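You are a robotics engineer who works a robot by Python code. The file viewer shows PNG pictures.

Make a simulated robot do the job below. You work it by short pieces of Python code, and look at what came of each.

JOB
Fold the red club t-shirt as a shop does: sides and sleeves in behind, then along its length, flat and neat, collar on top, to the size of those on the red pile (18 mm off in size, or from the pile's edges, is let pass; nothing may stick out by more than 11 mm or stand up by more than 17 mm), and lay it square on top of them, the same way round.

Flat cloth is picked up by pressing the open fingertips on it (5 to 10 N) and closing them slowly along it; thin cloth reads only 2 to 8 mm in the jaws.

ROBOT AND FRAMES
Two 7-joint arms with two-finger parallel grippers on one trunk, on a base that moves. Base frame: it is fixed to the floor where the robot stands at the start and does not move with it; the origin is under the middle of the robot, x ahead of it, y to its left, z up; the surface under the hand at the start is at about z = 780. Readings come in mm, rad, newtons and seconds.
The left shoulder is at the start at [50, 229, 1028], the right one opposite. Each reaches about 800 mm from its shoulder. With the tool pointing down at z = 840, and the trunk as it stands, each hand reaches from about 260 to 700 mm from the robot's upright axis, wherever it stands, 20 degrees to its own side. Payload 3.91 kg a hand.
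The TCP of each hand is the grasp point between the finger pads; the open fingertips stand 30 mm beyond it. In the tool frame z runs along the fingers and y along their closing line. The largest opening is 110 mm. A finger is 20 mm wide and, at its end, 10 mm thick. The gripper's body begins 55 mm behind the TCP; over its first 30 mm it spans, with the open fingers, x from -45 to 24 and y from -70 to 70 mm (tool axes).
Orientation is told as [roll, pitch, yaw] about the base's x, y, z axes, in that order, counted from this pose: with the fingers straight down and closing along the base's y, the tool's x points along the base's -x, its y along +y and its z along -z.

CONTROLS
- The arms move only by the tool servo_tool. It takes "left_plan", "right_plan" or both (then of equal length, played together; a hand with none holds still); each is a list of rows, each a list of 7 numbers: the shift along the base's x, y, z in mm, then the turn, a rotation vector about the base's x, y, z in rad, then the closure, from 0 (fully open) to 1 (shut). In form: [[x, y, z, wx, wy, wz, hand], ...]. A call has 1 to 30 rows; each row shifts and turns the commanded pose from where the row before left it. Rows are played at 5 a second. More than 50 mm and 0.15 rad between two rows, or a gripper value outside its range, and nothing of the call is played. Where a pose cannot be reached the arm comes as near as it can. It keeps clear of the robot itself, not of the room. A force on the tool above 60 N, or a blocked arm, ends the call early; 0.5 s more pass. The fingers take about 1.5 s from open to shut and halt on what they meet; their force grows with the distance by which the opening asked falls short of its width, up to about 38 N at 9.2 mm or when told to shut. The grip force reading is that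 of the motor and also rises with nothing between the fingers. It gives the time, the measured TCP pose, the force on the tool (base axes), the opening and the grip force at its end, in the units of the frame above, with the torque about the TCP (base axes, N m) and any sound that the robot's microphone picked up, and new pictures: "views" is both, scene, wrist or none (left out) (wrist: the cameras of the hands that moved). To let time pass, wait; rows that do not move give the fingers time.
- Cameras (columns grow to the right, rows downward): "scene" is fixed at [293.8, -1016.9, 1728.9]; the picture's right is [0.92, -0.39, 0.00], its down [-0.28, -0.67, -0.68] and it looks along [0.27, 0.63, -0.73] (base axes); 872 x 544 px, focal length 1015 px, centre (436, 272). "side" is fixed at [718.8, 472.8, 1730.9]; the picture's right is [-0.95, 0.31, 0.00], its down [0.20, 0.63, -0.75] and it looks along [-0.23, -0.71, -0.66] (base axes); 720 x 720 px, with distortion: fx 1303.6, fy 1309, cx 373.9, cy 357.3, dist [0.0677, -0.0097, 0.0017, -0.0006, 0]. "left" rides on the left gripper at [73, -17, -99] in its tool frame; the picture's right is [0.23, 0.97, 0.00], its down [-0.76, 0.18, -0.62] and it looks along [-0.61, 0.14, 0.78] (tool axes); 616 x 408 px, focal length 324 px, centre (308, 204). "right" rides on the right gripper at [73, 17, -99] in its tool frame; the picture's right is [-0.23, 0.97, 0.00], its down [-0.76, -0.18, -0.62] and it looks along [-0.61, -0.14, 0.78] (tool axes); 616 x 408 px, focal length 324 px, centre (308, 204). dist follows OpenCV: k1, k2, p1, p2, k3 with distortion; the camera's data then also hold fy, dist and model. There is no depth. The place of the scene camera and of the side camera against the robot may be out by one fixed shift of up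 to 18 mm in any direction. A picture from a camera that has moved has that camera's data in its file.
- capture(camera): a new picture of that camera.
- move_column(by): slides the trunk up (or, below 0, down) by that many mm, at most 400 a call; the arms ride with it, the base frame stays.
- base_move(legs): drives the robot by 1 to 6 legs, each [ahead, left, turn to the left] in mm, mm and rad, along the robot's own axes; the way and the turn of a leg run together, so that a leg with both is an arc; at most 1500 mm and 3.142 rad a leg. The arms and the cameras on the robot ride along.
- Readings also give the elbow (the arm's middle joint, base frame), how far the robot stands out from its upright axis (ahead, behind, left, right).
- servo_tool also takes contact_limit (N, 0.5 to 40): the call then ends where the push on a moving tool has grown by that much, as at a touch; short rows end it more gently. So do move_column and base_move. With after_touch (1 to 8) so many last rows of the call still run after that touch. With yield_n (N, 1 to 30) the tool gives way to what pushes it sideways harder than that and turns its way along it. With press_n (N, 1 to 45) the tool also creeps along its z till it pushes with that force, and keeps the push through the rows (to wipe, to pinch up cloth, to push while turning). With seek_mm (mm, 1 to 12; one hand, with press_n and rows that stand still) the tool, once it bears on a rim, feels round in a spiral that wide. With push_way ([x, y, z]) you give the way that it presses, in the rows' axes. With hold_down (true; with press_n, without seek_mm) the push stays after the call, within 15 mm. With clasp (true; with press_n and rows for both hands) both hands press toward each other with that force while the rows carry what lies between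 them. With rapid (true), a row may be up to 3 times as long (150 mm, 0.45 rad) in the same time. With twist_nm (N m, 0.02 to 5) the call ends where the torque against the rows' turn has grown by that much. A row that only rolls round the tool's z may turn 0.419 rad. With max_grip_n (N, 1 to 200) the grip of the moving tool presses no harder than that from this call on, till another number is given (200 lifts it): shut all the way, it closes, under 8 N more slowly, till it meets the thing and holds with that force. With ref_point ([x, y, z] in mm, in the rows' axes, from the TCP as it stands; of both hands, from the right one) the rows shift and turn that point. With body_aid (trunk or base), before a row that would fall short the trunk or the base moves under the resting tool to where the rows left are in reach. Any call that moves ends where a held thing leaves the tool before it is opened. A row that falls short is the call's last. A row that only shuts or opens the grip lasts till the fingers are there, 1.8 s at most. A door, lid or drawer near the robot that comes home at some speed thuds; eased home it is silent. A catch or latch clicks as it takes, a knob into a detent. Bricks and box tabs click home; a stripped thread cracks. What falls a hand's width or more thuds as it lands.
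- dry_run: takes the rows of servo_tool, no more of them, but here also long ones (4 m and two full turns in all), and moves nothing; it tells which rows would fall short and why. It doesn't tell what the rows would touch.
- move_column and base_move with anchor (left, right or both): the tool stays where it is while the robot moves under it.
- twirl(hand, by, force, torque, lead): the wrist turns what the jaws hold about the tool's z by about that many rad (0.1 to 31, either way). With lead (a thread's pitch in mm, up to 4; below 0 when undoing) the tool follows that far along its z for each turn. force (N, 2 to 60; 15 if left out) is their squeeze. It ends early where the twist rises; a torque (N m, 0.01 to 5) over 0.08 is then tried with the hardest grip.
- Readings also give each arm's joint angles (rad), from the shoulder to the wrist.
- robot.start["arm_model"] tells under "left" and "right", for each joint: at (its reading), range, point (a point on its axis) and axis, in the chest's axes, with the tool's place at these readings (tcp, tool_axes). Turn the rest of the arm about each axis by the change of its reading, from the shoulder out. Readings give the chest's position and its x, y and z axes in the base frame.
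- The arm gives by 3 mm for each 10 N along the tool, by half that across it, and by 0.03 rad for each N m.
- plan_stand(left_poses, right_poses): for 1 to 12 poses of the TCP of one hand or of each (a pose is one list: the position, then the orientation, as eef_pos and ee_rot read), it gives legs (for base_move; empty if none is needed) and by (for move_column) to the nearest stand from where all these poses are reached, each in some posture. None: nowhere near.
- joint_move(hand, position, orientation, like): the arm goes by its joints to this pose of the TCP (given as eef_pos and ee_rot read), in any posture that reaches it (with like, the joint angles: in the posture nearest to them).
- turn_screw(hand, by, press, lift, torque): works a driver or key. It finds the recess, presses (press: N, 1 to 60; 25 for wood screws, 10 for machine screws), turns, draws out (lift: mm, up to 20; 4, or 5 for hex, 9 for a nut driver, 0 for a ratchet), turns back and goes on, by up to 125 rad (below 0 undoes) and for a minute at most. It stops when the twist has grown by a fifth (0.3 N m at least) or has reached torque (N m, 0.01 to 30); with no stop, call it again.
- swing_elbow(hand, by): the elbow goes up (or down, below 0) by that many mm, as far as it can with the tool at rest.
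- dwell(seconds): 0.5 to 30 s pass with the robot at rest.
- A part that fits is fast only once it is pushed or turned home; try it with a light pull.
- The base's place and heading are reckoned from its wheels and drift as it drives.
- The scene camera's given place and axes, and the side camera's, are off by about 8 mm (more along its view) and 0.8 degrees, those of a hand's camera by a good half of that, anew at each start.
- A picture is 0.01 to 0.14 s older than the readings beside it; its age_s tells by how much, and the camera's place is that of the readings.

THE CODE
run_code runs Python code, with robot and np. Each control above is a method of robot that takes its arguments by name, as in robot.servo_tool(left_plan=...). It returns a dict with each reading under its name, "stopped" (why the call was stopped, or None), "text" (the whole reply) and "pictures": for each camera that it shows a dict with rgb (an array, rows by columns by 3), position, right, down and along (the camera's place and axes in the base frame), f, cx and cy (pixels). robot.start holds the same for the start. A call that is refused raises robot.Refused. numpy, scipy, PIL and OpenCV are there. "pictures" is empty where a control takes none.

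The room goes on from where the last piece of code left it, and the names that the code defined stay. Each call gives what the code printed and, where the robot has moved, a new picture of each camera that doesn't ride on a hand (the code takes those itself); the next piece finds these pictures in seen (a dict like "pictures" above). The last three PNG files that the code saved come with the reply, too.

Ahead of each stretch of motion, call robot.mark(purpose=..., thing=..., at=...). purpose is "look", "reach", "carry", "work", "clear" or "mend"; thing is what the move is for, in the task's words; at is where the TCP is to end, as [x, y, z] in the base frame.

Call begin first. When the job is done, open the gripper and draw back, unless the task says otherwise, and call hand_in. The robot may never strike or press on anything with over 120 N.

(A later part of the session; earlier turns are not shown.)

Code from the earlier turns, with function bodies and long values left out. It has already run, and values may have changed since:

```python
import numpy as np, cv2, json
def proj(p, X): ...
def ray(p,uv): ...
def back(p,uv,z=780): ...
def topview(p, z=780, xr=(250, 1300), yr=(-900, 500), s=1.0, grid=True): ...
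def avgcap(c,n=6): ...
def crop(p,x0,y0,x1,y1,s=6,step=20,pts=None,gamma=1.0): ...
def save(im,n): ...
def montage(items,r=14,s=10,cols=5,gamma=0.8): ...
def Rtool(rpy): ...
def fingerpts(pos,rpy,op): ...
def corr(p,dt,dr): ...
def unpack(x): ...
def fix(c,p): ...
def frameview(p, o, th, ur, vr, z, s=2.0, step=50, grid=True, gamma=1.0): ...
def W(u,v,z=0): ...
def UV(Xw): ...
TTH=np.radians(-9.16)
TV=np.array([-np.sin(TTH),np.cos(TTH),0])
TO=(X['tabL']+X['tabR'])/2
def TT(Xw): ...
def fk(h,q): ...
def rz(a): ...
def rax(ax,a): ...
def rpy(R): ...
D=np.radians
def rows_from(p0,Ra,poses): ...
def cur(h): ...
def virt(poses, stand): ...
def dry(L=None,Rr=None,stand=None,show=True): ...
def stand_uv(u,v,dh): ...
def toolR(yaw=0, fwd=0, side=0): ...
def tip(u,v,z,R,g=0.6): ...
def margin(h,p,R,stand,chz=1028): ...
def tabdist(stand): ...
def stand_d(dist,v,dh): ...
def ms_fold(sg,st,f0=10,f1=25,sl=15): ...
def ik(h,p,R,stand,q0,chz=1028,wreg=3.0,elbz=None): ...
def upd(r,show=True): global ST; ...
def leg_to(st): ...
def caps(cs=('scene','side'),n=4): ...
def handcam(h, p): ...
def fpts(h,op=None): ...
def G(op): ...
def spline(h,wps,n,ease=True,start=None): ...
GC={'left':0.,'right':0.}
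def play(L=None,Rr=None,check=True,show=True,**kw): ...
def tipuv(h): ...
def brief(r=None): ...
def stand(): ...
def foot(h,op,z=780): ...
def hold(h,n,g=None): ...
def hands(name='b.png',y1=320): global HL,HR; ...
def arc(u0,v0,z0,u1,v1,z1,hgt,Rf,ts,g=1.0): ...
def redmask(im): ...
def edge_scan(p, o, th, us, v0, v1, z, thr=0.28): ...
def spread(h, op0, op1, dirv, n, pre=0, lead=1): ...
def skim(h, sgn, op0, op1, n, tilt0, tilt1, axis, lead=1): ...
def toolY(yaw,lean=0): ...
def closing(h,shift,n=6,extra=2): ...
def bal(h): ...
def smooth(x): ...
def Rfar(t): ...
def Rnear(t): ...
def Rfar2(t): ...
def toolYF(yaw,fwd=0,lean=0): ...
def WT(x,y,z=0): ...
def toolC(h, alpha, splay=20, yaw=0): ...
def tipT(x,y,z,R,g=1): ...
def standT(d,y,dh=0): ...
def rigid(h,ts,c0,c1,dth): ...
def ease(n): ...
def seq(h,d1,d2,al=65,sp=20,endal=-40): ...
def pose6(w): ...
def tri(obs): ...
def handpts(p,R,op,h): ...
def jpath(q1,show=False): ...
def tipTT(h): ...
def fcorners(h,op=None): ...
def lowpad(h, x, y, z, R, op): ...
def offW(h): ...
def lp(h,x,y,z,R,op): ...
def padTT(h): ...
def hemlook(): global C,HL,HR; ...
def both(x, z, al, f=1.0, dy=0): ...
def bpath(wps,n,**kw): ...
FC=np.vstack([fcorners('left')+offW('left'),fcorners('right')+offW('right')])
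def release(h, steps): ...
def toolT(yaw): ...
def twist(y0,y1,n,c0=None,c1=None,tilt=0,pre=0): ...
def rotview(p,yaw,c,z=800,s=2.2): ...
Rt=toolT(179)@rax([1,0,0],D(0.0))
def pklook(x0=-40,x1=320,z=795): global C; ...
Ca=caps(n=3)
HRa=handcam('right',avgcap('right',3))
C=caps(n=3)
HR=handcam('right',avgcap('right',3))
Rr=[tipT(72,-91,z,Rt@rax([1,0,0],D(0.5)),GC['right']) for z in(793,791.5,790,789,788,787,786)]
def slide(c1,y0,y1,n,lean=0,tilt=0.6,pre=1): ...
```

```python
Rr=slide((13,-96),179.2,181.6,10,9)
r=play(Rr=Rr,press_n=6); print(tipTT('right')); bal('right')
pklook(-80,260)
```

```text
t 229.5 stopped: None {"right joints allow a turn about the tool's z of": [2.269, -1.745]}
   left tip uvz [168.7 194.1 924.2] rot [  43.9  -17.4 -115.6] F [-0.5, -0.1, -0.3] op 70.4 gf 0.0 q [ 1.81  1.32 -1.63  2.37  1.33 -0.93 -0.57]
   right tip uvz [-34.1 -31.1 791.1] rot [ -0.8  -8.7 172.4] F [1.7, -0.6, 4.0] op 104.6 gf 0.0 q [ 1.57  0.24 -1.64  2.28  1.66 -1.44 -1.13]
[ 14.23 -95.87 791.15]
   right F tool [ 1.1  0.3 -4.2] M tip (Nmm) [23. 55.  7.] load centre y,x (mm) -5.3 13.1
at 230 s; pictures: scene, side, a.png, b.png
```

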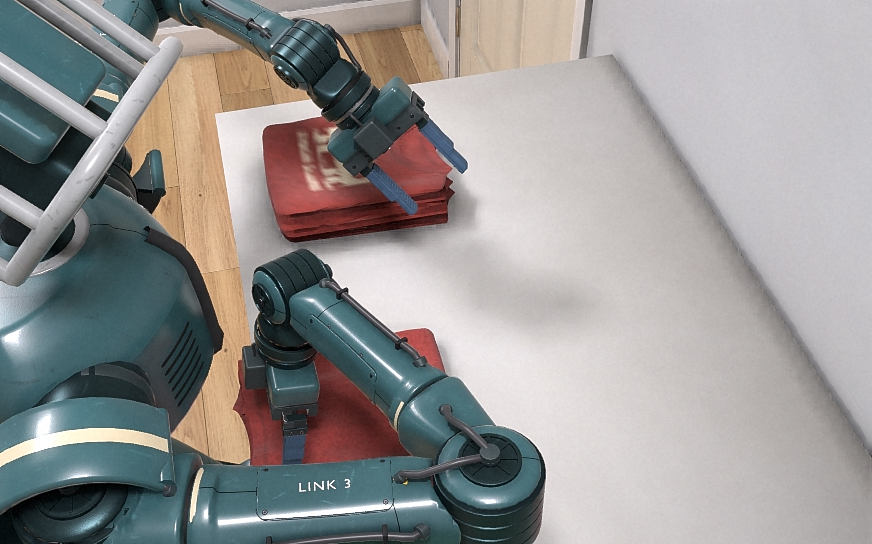

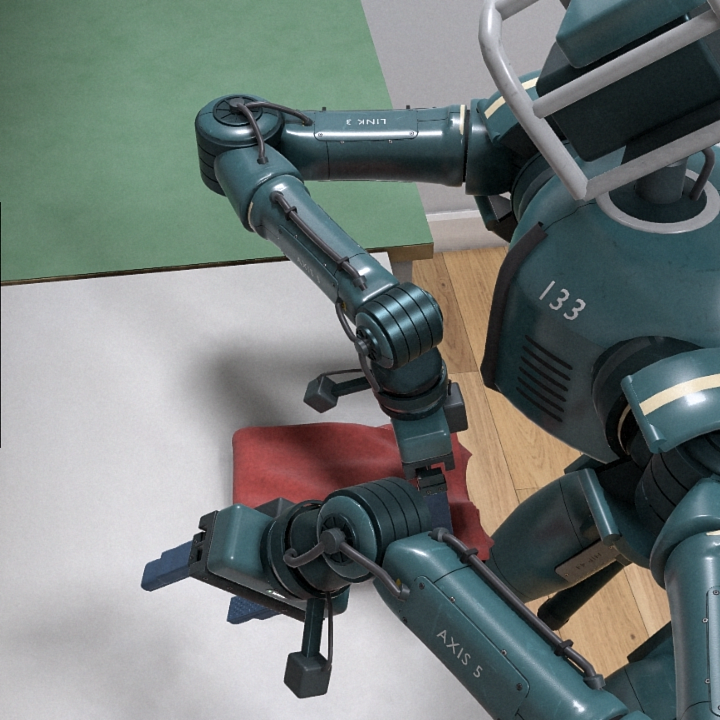

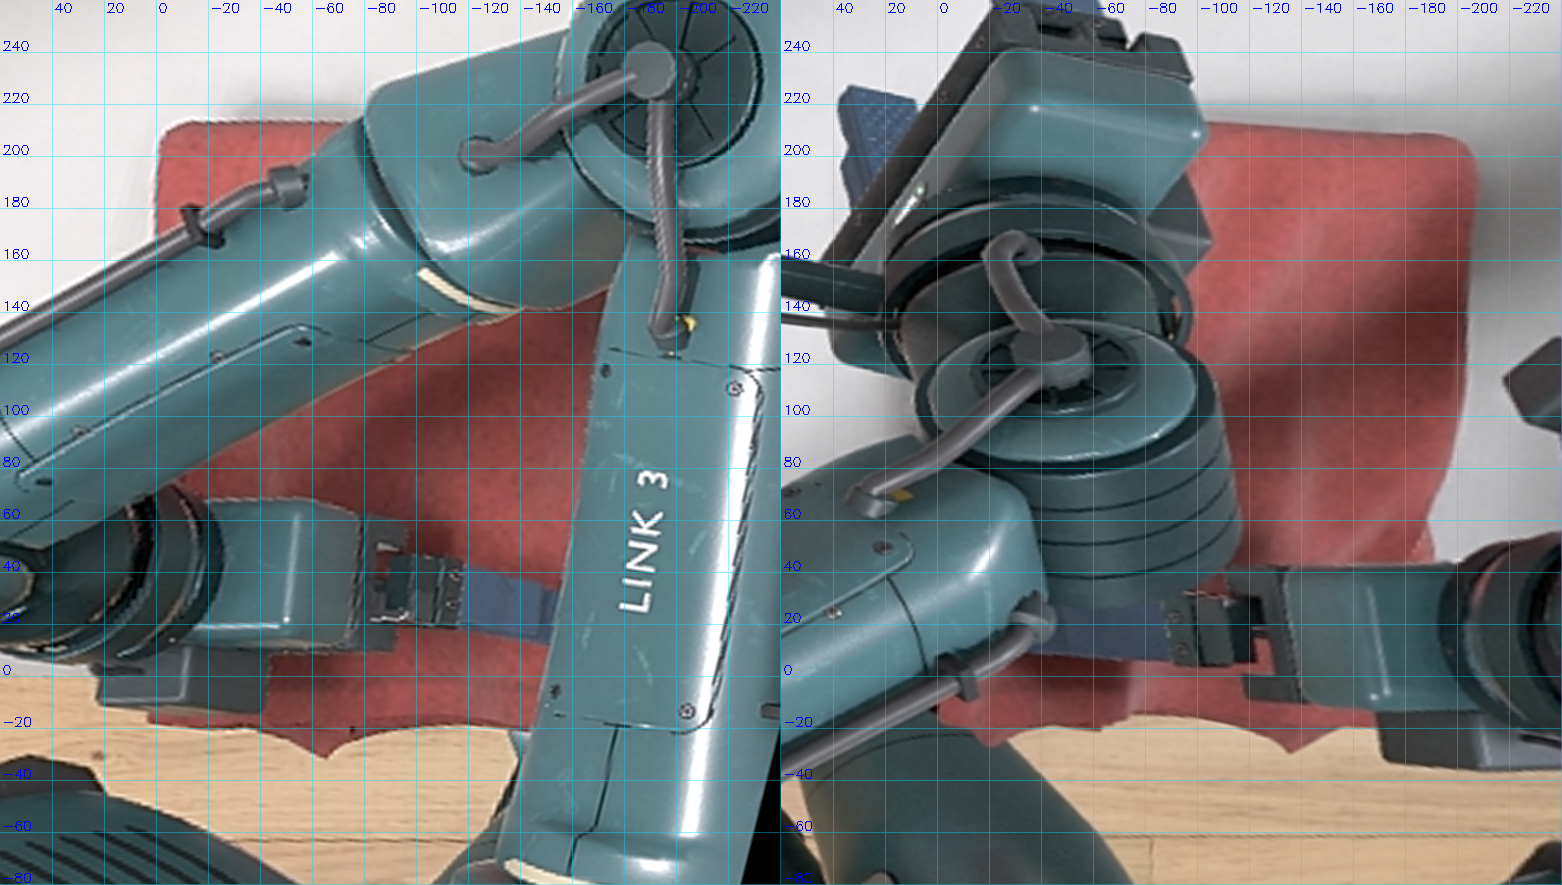

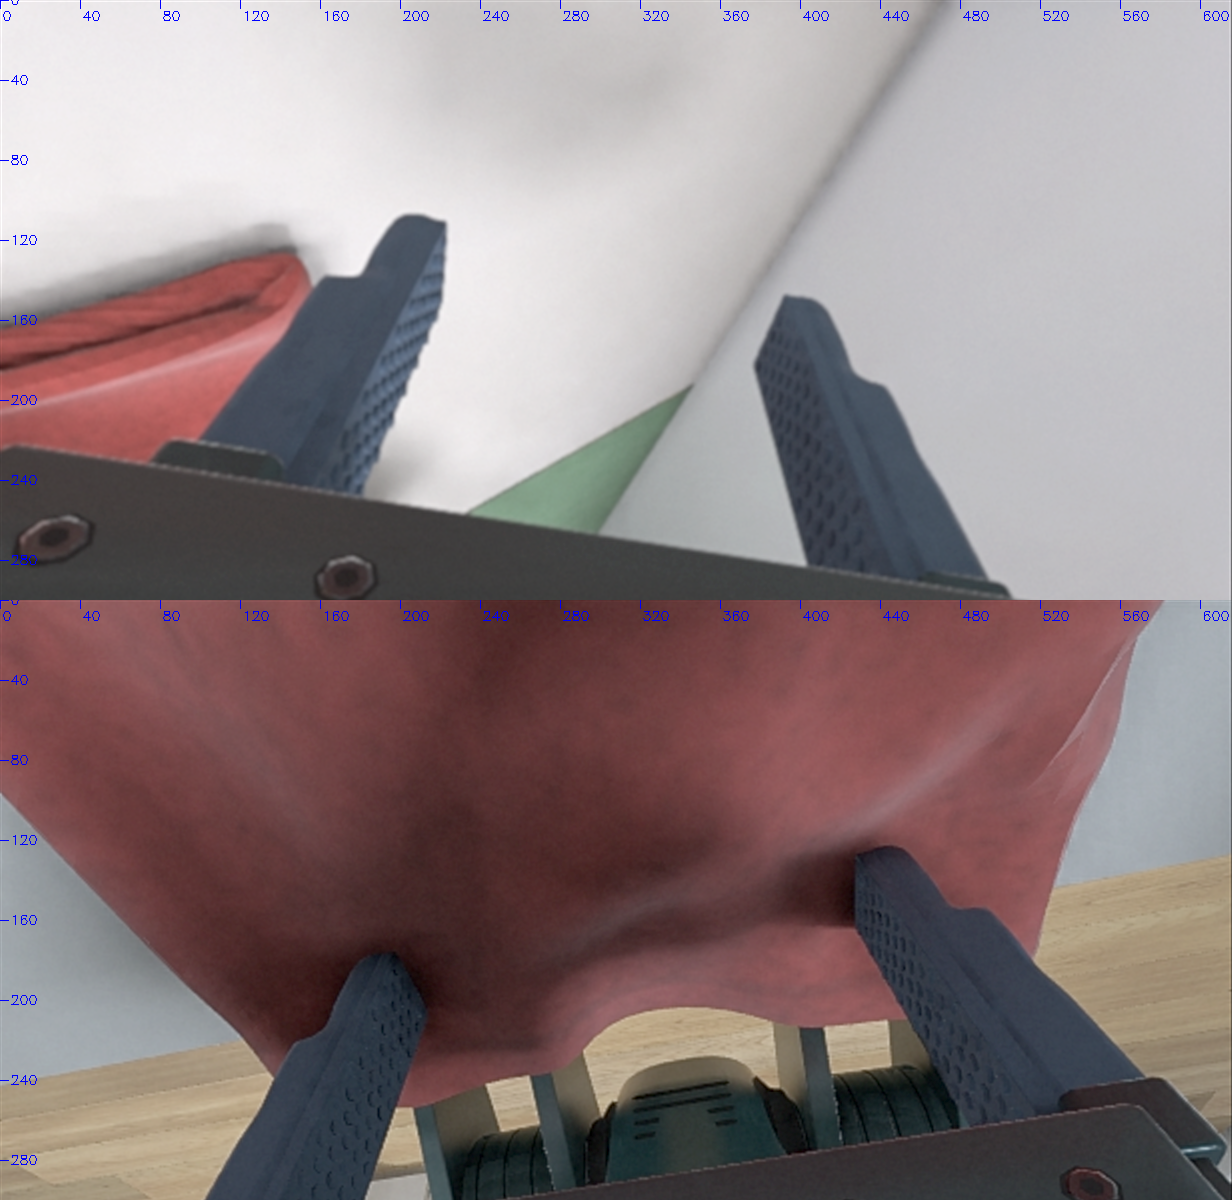

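```python
p,R=cur('right')
Rr=spline('right',[(p+[0,0,28],R,GC['right']),tipT(90,-135,868,toolT(140),G(90)),tipT(200,-180,872,toolC('right',25,12),G(70))],18)
a=np.array(rows_from(*cur('right'),Rr)); print(np.linalg.norm(a[:,:3],axis=1).max(),np.linalg.norm(a[:,3:6],axis=1).max())
robot.mark(purpose='clear',thing='folded red club t-shirt',at=list(map(float,Rr[-1][0])))
r=play(Rr=Rr)
hands('c.png',408)
s1=standT(505,-97)
robot.mark(purpose='reach',thing='collar end of the folded red club t-shirt',at=list(map(float,tipT(-118,-184,872,toolC('right',25,12))[0])))
r=upd(robot.base_move(legs=[leg_to(s1)]),False); brief(r); print(TT([*stand()[:2],0]),np.degrees(stand()[2]))
print(tipTT('left'),tipTT('right'))
pklook(-80,260)
```

```text
21.654272102975256 0.12279087110850802
t 233.8 stopped: None {"right joints allow a turn about the tool's z of": [3.316, -3.142]}
   left tip uvz [168.6 194.1 924.2] rot [  43.9  -17.4 -115.6] F [-0.2, 0.0, -0.2] op 70.4 gf 0.0 q [ 1.82  1.32 -1.63  2.37  1.33 -0.93 -0.57]
   right tip uvz [161.2 -85.3 870.1] rot [-25.7 -11.2  86. ] F [-0.5, -0.4, 0.0] op 69.1 gf 0.1 q [ 1.72  0.79 -1.57  2.37  1.28 -1.36  0.01]
t 236.1 stopped: None {}
   left tip uvz [-142.8  139.   924.1] rot [  44.   -17.4 -115.8] F [-0.6, 0.4, -0.5] op 70.4 gf 0.0 q [ 1.82  1.32 -1.63  2.37  1.33 -0.93 -0.57]
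   right tip uvz [-150.7 -140.3  870.2] rot [-25.7 -11.2  85.9] F [-0.3, -0.2, 0.4] op 69.1 gf 0.0 q [ 1.72  0.79 -1.57  2.37  1.28 -1.36  0.01]
[-508.67  -97.85    0.  ] -9.281916281119337
[-66.37  89.26 924.11] [-118.11 -185.3   870.19]
at 236 s; pictures: scene, side, c.png, a.png, b.png
```

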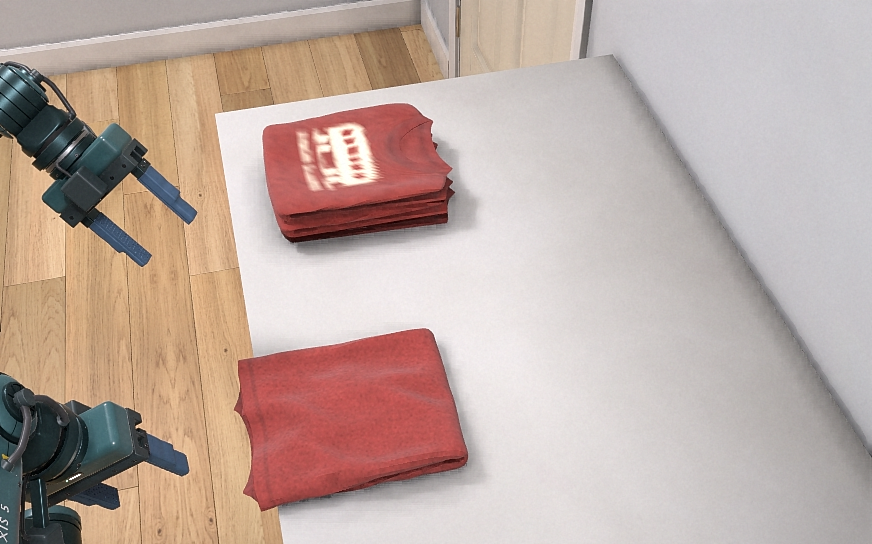

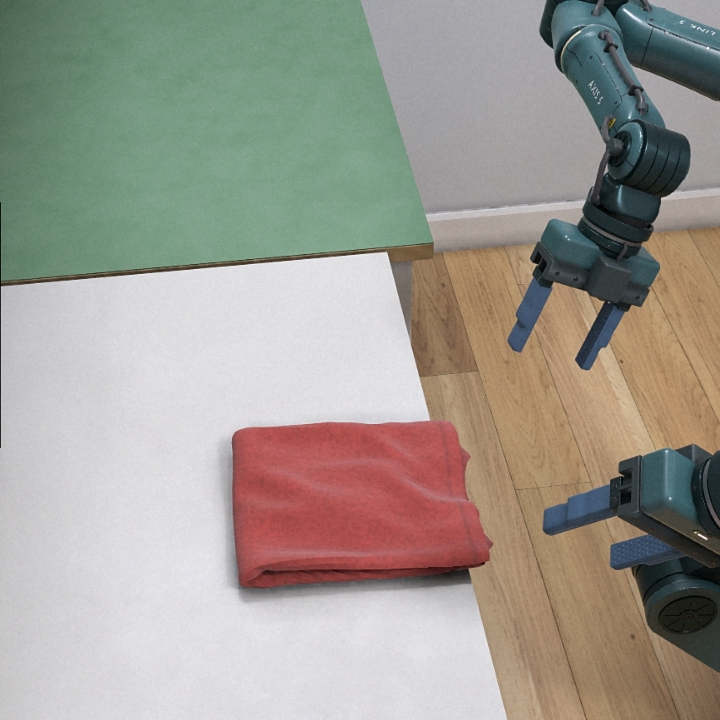

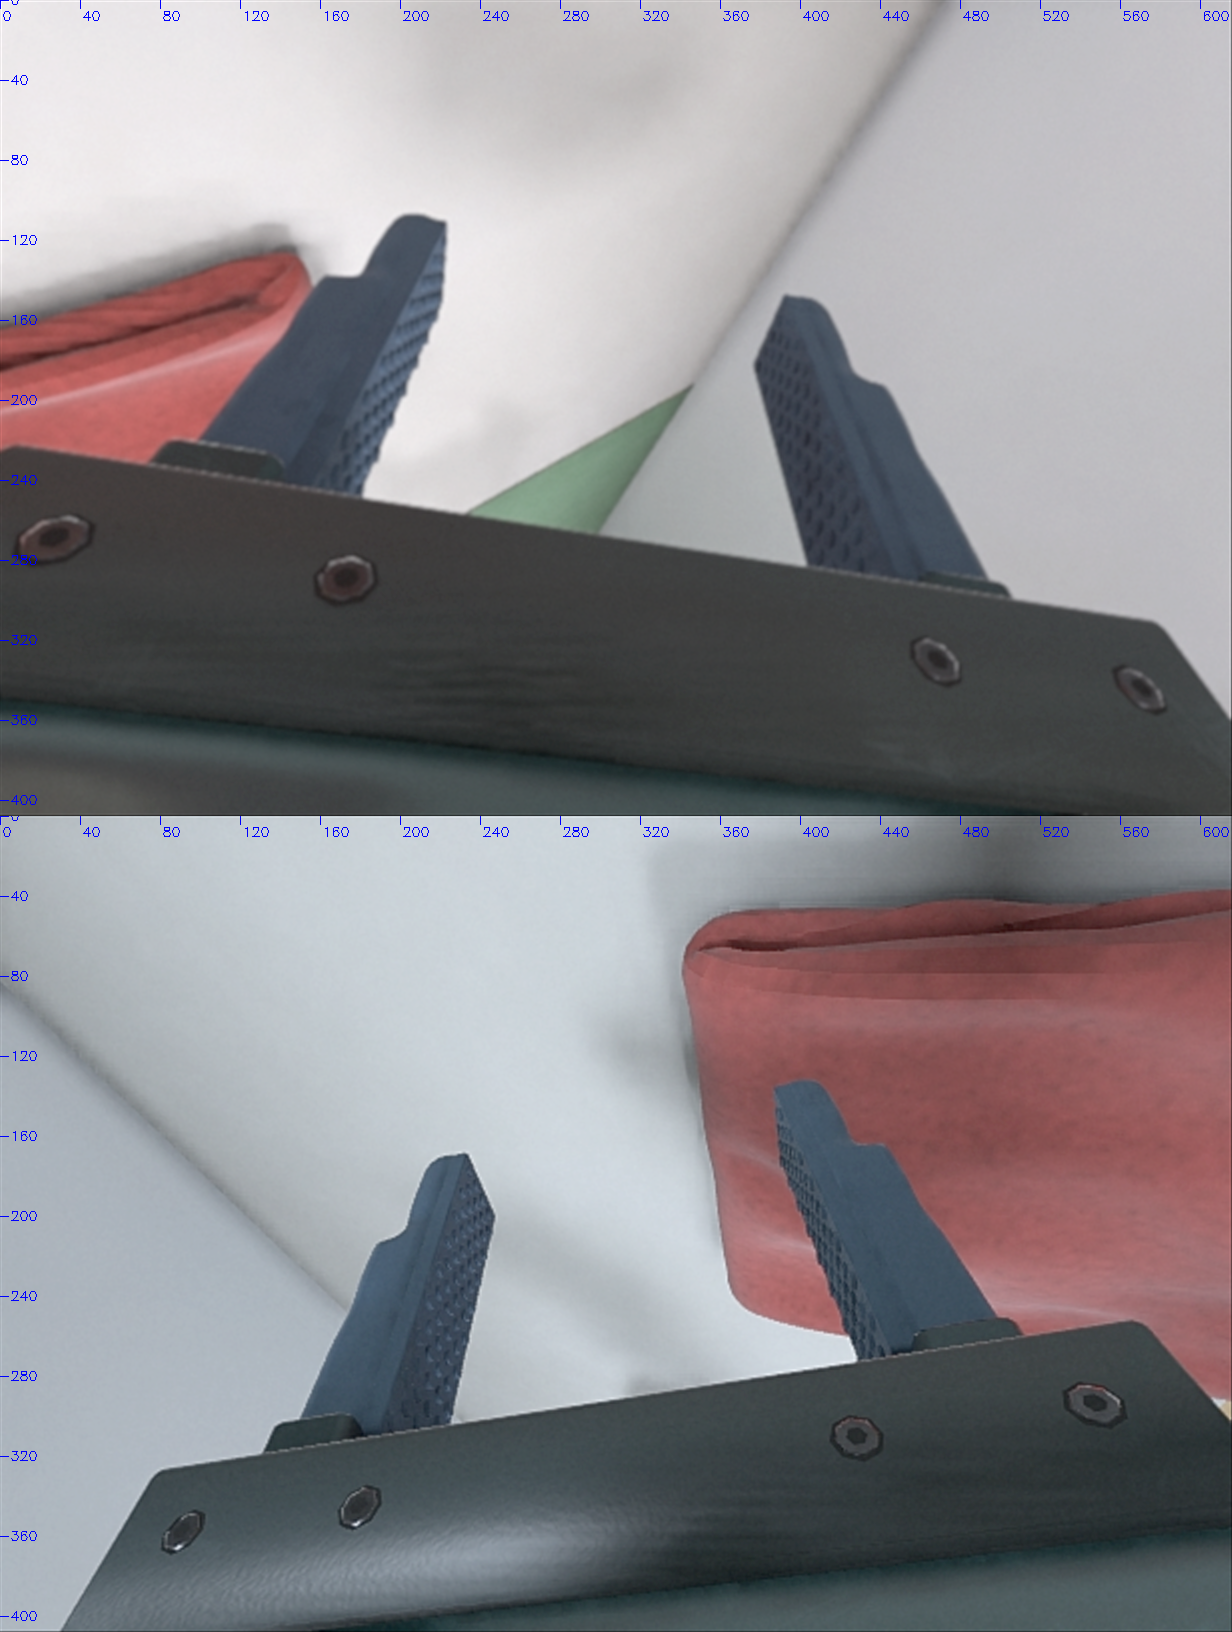

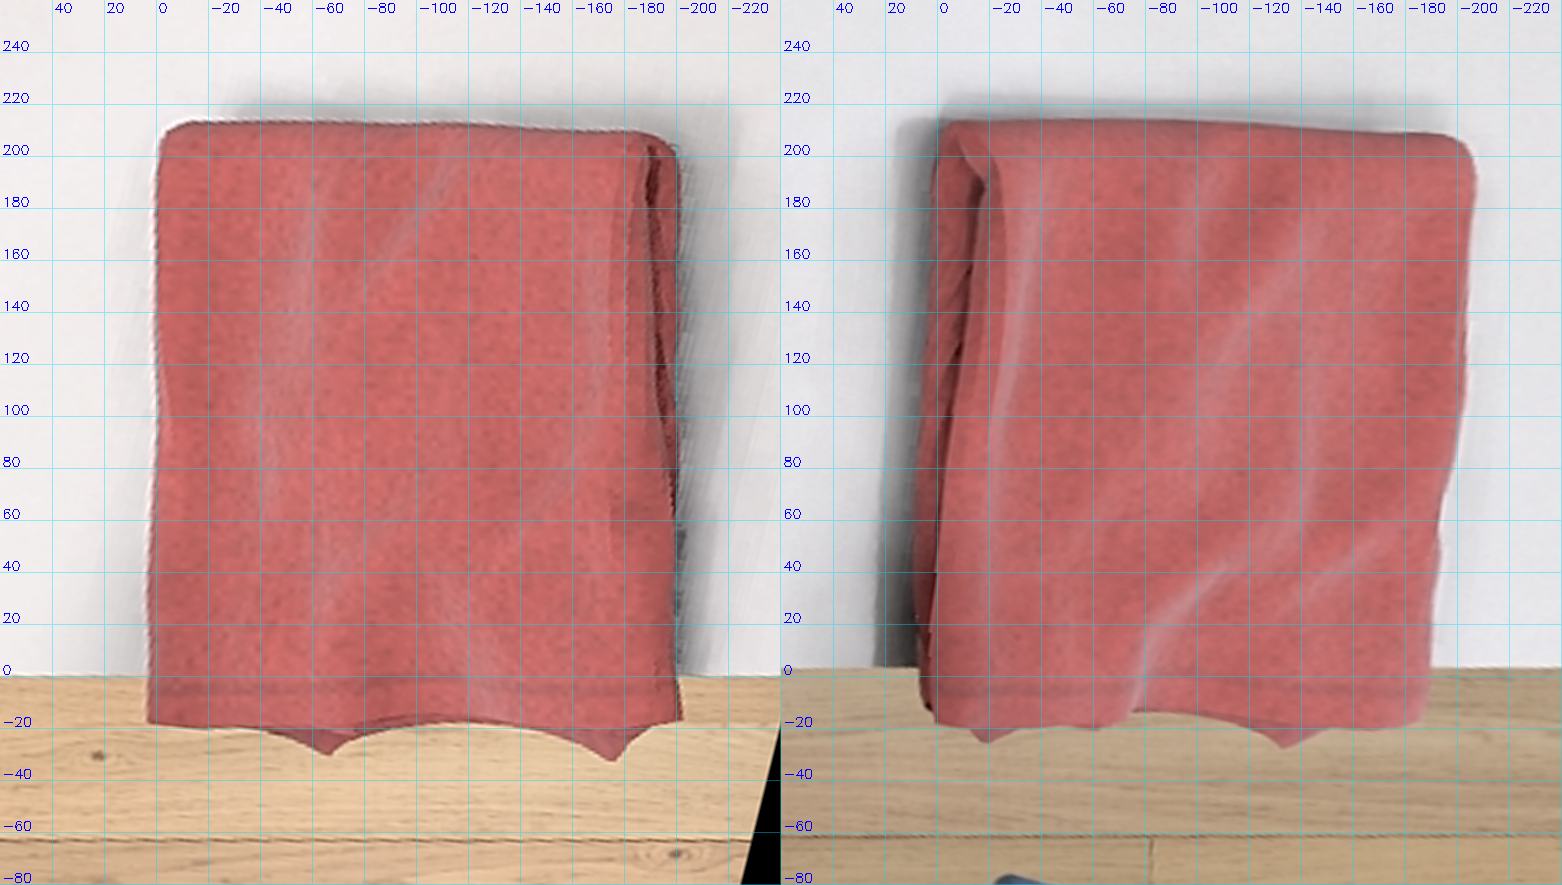

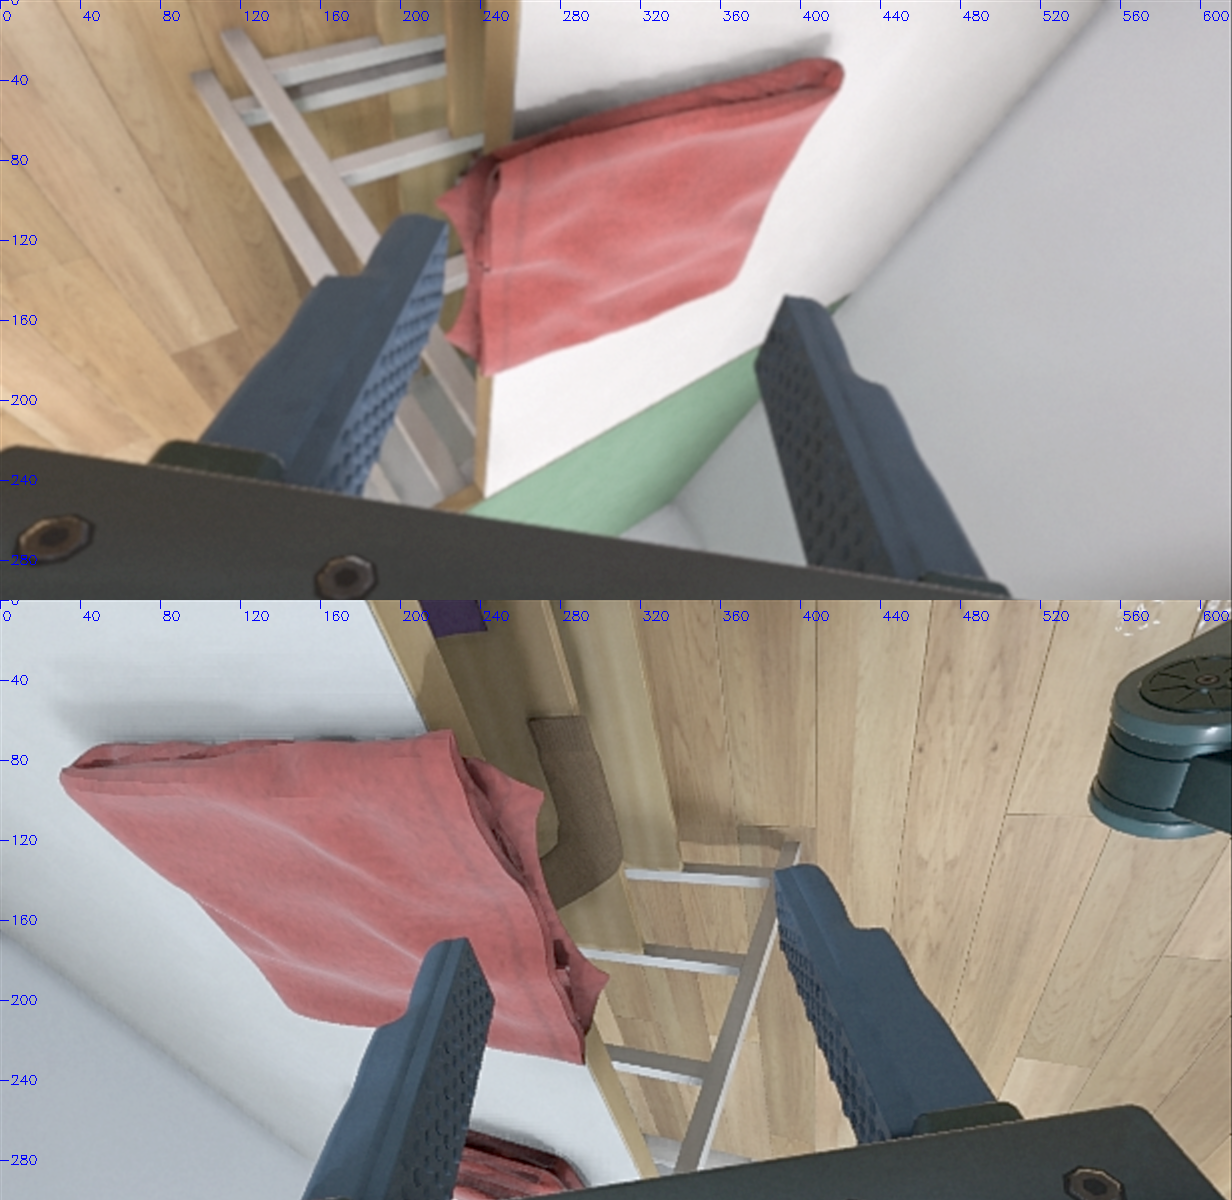

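```python
OFF={'left':np.array([0.4,1.1,-3.7]),'right':np.array([6.5,-7.3,-3.3])}
RL=toolC('left',91,3); RR=toolC('right',91,3)
L=spline('left',[tipT(-78,20,840,toolC('left',68,15),G(68)),tipT(-68,-25,792,toolC('left',86,5),G(66)),lp('left',-45,-28,752,RL,66)],14)
Rr=spline('right',[tipT(-95,-172,825,toolC('right',58,10),G(68)),tipT(-72,-160,793,toolC('right',84,5),G(66)),lp('right',-45,-166,752,RR,66)],14)
for h,ps in(('left',L),('right',Rr)):
    a=np.array(rows_from(*cur(h),ps)); print(np.linalg.norm(a[:,:3],axis=1).max(),np.linalg.norm(a[:,3:6],axis=1).max())
robot.mark(purpose='reach',thing='collar end of the folded red club t-shirt',at=list(map(float,L[-1][0])))
r=play(L=L,Rr=Rr)
hemlook()
FC=np.vstack([fcorners('left')+offW('left'),fcorners('right')+offW('right')])
save(np.hstack([crop(C['scene'],190,345,300,535,6,20,gamma=0.7,pts=proj(C['scene'],FC)),crop(C['side'],420,405,530,595,6,20,gamma=0.7,pts=proj(C['side'],FC))]),'a.png')
```

```text
19.429058288608637 0.08365060294861867
11.437413668138506 0.1033836389151096
left hand would fall short: row 4, 5, 6, 7, 8, 9, 10 (row 4: joint 4 at its end (1 is at the shoulder); short by 19.0 mm and 0.07 rad; another posture of the arm reaches the last pose; with body_aid the robot looks for a place from which the rows are in reach)
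Traceback (most recent call last):
  File "code102", line 9, in <module>
    r=play(L=L,Rr=Rr)
  File "code18", line 27, in play
    if 'every row is in reach' not in d['text']: print(d['text']); raise RuntimeError('dry run')
                                                                   ^^^^^^^^^^^^^^^^^^^^^^^^^^^^^
RuntimeError: dry run
at 236 s; pictures: scene, side
```

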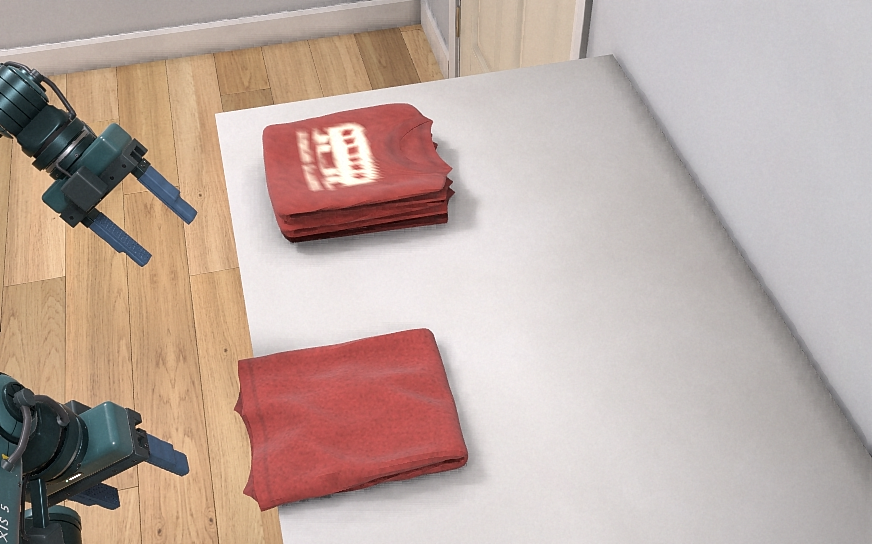

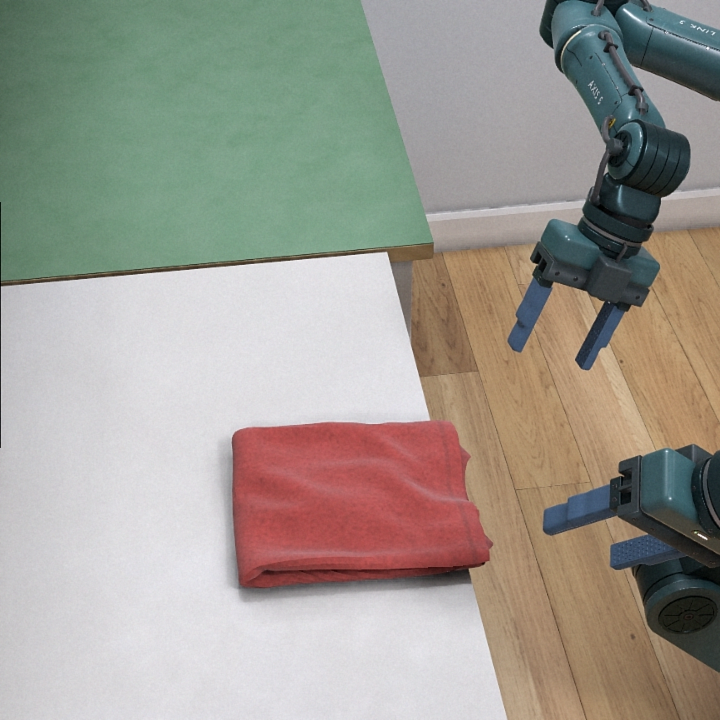

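```python
L=spline('left',[tipT(-52,20,868,toolC('left',50,14),G(68)),tipT(-54,-24,808,toolC('left',72,6),G(66)),lp('left',-45,-28,752,RL,66)],14)
for h,ps in(('left',L),('right',Rr)):
    a=np.array(rows_from(*cur(h),ps)); print(np.linalg.norm(a[:,:3],axis=1).max(),np.linalg.norm(a[:,3:6],axis=1).max())
r=play(L=L,Rr=Rr)
hemlook()
FC=np.vstack([fcorners('left')+offW('left'),fcorners('right')+offW('right')])
save(np.hstack([crop(C['scene'],190,345,300,535,6,20,gamma=0.7,pts=proj(C['scene'],FC)),crop(C['side'],420,405,530,595,6,20,gamma=0.7,pts=proj(C['side'],FC))]),'a.png')
```

```text
23.710655714428107 0.09143878028151094
11.437413668138506 0.1033836389151096
t 240.0 stopped: None {"left joints allow a turn about the tool's z of": [3.84, -3.316], "right joints allow a turn about the tool's z of": [3.316, -3.665]}
   left tip uvz [-104.    25.2  788.4] rot [  90.8    0.2 -102.2] F [-0.8, 0.3, -1.3] op 67.5 gf 0.1 q [ 1.13  0.46 -2.06  2.08 -0.66 -1.79  0.34]
   right tip uvz [ -89.4 -104.1  788.7] rot [-91.1  -0.1  83.9] F [-0.6, -0.6, 0.2] op 66.2 gf 0.1 q [ 1.15  0.43 -2.09  2.08 -0.65 -1.83  0.35]
pads [-45.1 -28.1 751. ] [ -44.7 -166.4  752.3]
at 240 s; pictures: scene, side, b.png, a.png
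```

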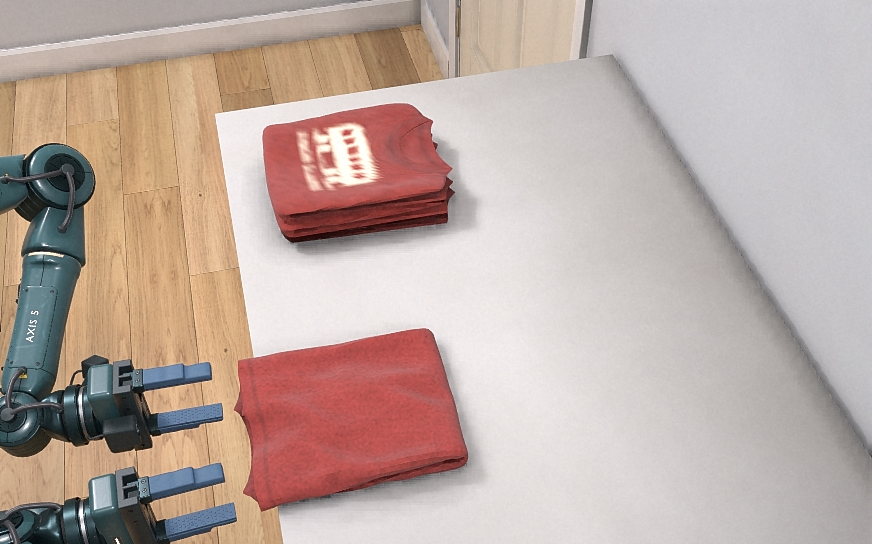

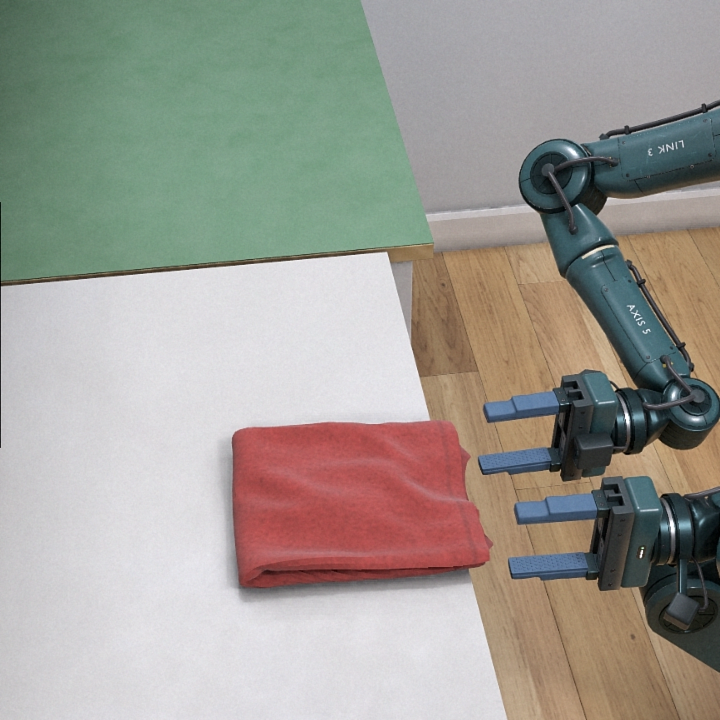

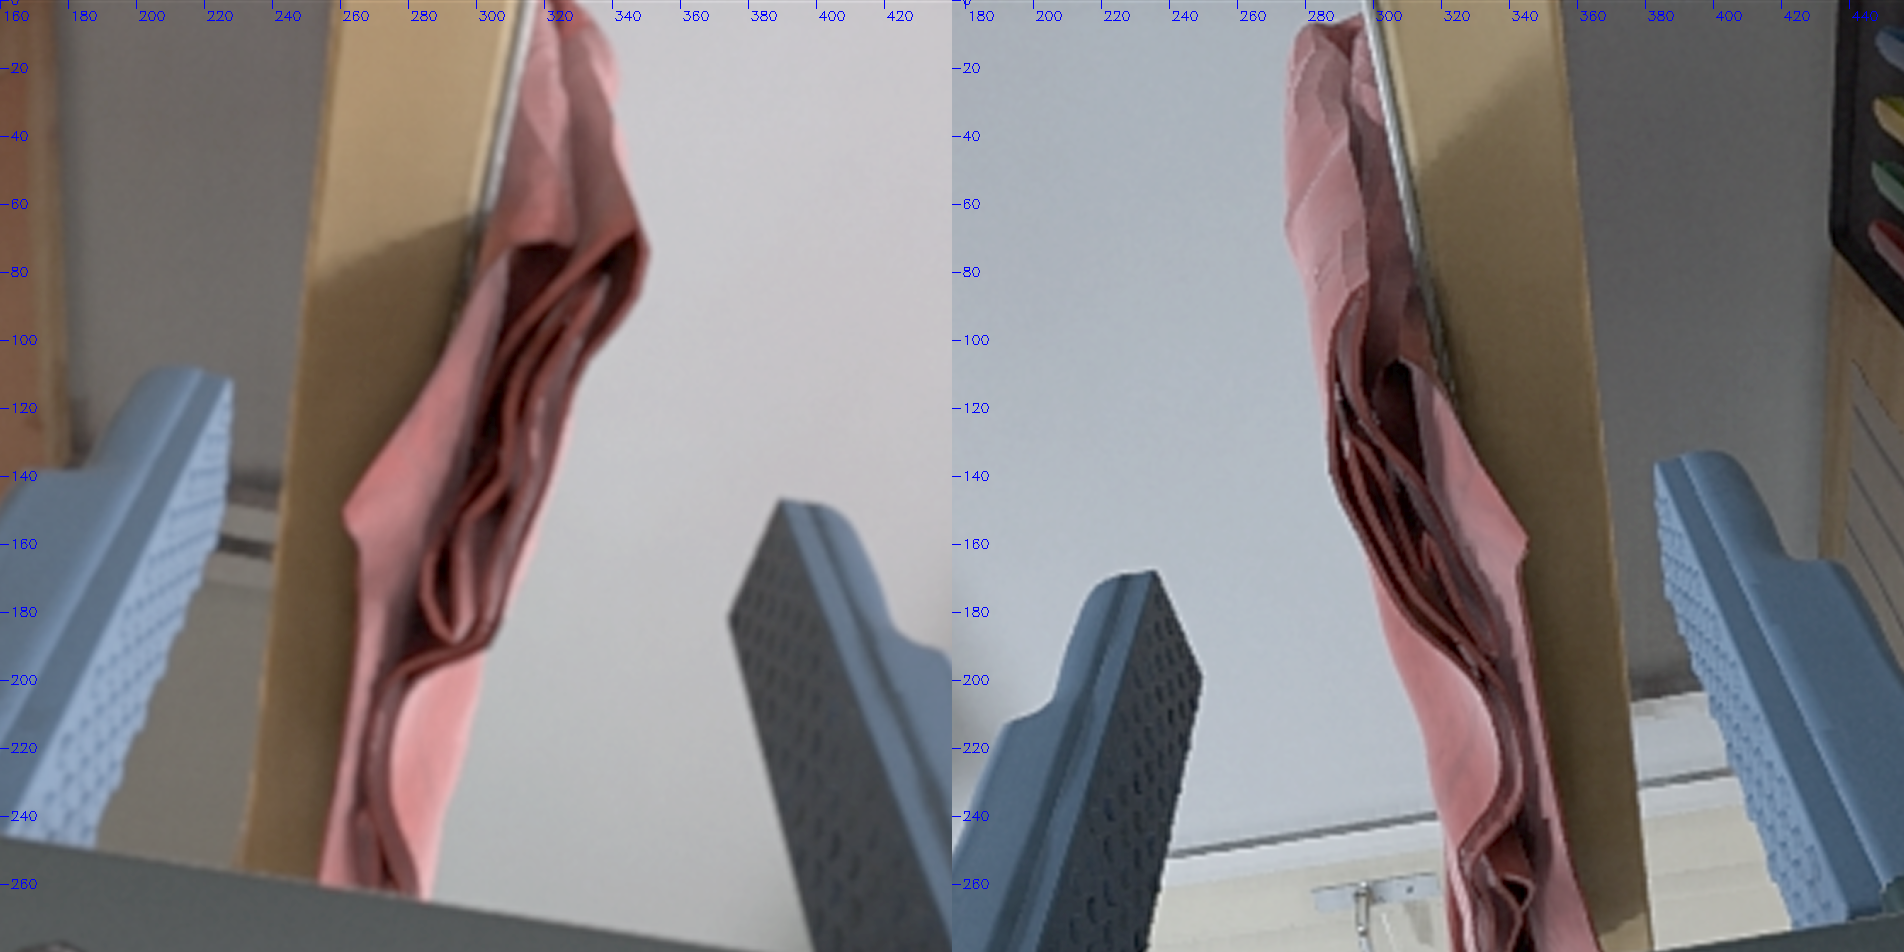

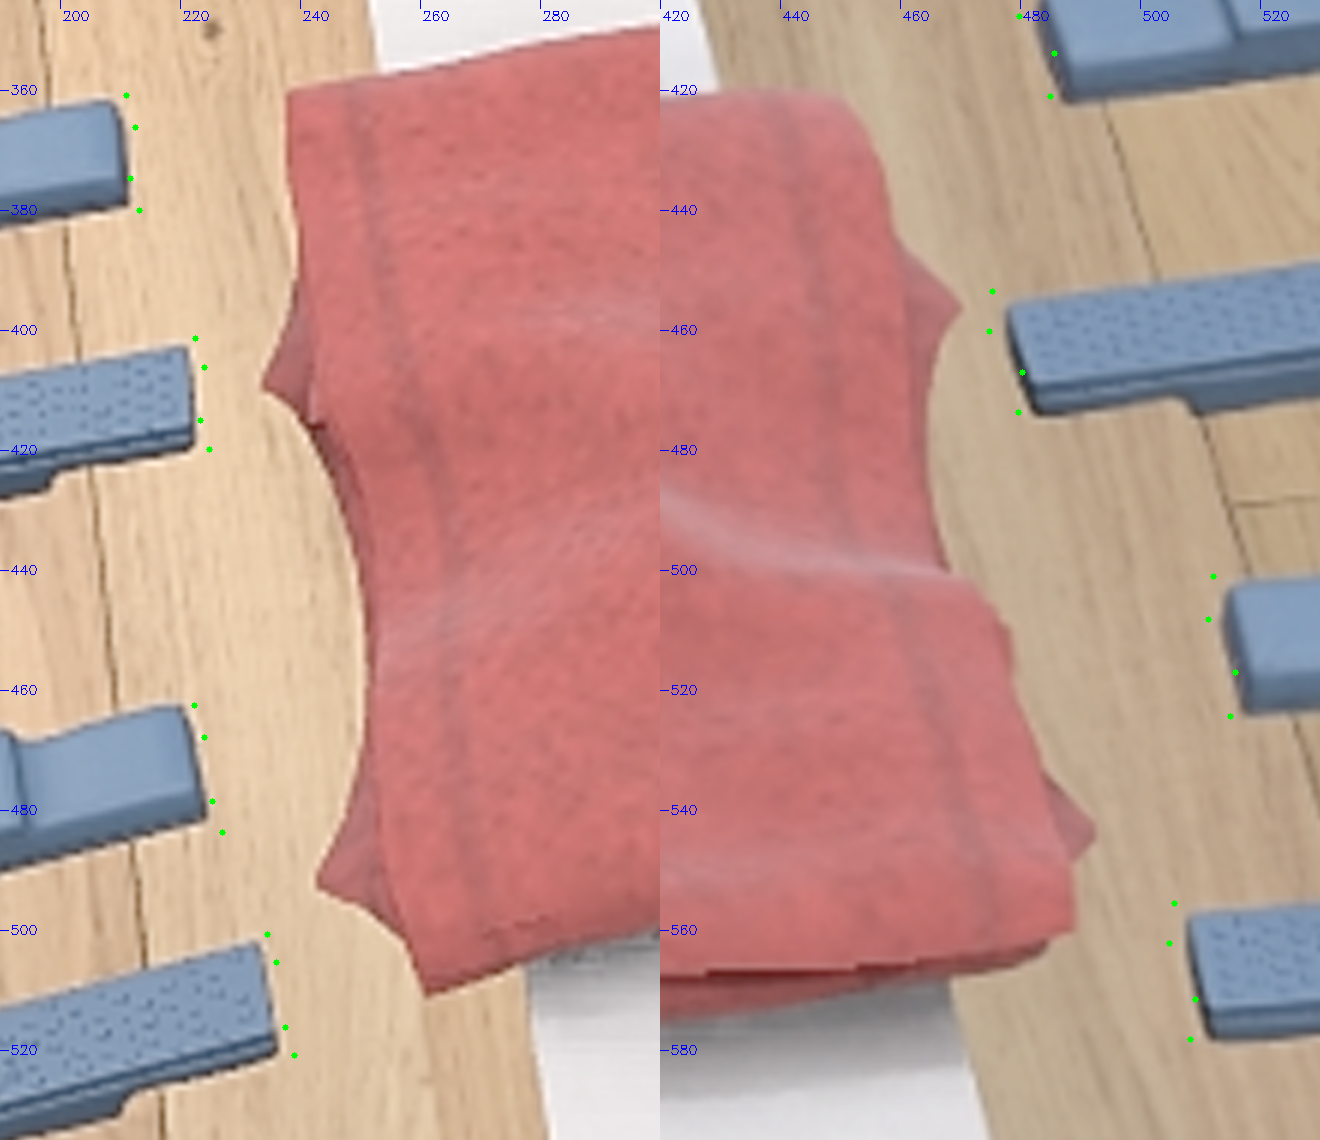

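```python
OFF={'left':np.array([-2.0,1.1,-5.0]),'right':np.array([4.0,-7.3,-4.8])}
RL=toolC('left',90,3); RR=toolC('right',91,3)
L=[lp('left',x,y,z,RL,67) for x,y,z in((-39,-29,748),(-27,-31,743),(-12,-33,740),(3,-34,739),(14,-34,738.5),(19,-34,738),(20,-34,735),(20,-34,732),(20,-34,730),(20,-34,729.5))]
Rr=[lp('right',x,-166,z,RR,op) for x,z,op in((-39,753,66),(-28,754,64),(-16,756,61),(-7,759,57),(-3.5,763,53),(-3.5,768,49),(-4,773,45),(-4,777,42),(-3.5,780,39),(-3,780.5,36))]
robot.mark(purpose='reach',thing='collar end of the folded red club t-shirt (centre the hem, then clamp)',at=list(map(float,Rr[-1][0])))
r=play(L=L,Rr=Rr)
r=upd(robot.dwell(seconds=0.5),False) if False else r
hemlook()
```

```text
t 242.3 stopped: None {"left joints allow a turn about the tool's z of": [3.84, -3.316], "right joints allow a turn about the tool's z of": [3.491, -3.84]}
   left tip uvz [-35.6  29.9 768. ] rot [  90.2   -0.1 -102.3] F [-1.1, 0.7, -1.1] op 67.5 gf 0.1 q [ 1.16  0.43 -2.01  1.85 -0.58 -1.58  0.43]
   right tip uvz [-44.9 -96.3 803.1] rot [-90.8   0.2  83.8] F [-0.2, -0.5, 0.0] op 36.2 gf 0.0 q [ 1.18  0.46 -1.99  2.02 -0.58 -1.68  0.33]
pads [ 20.5 -34.3 729.2] [  -2.4 -165.9  780.2]
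at 242 s; pictures: scene, side, a.png, b.png
```

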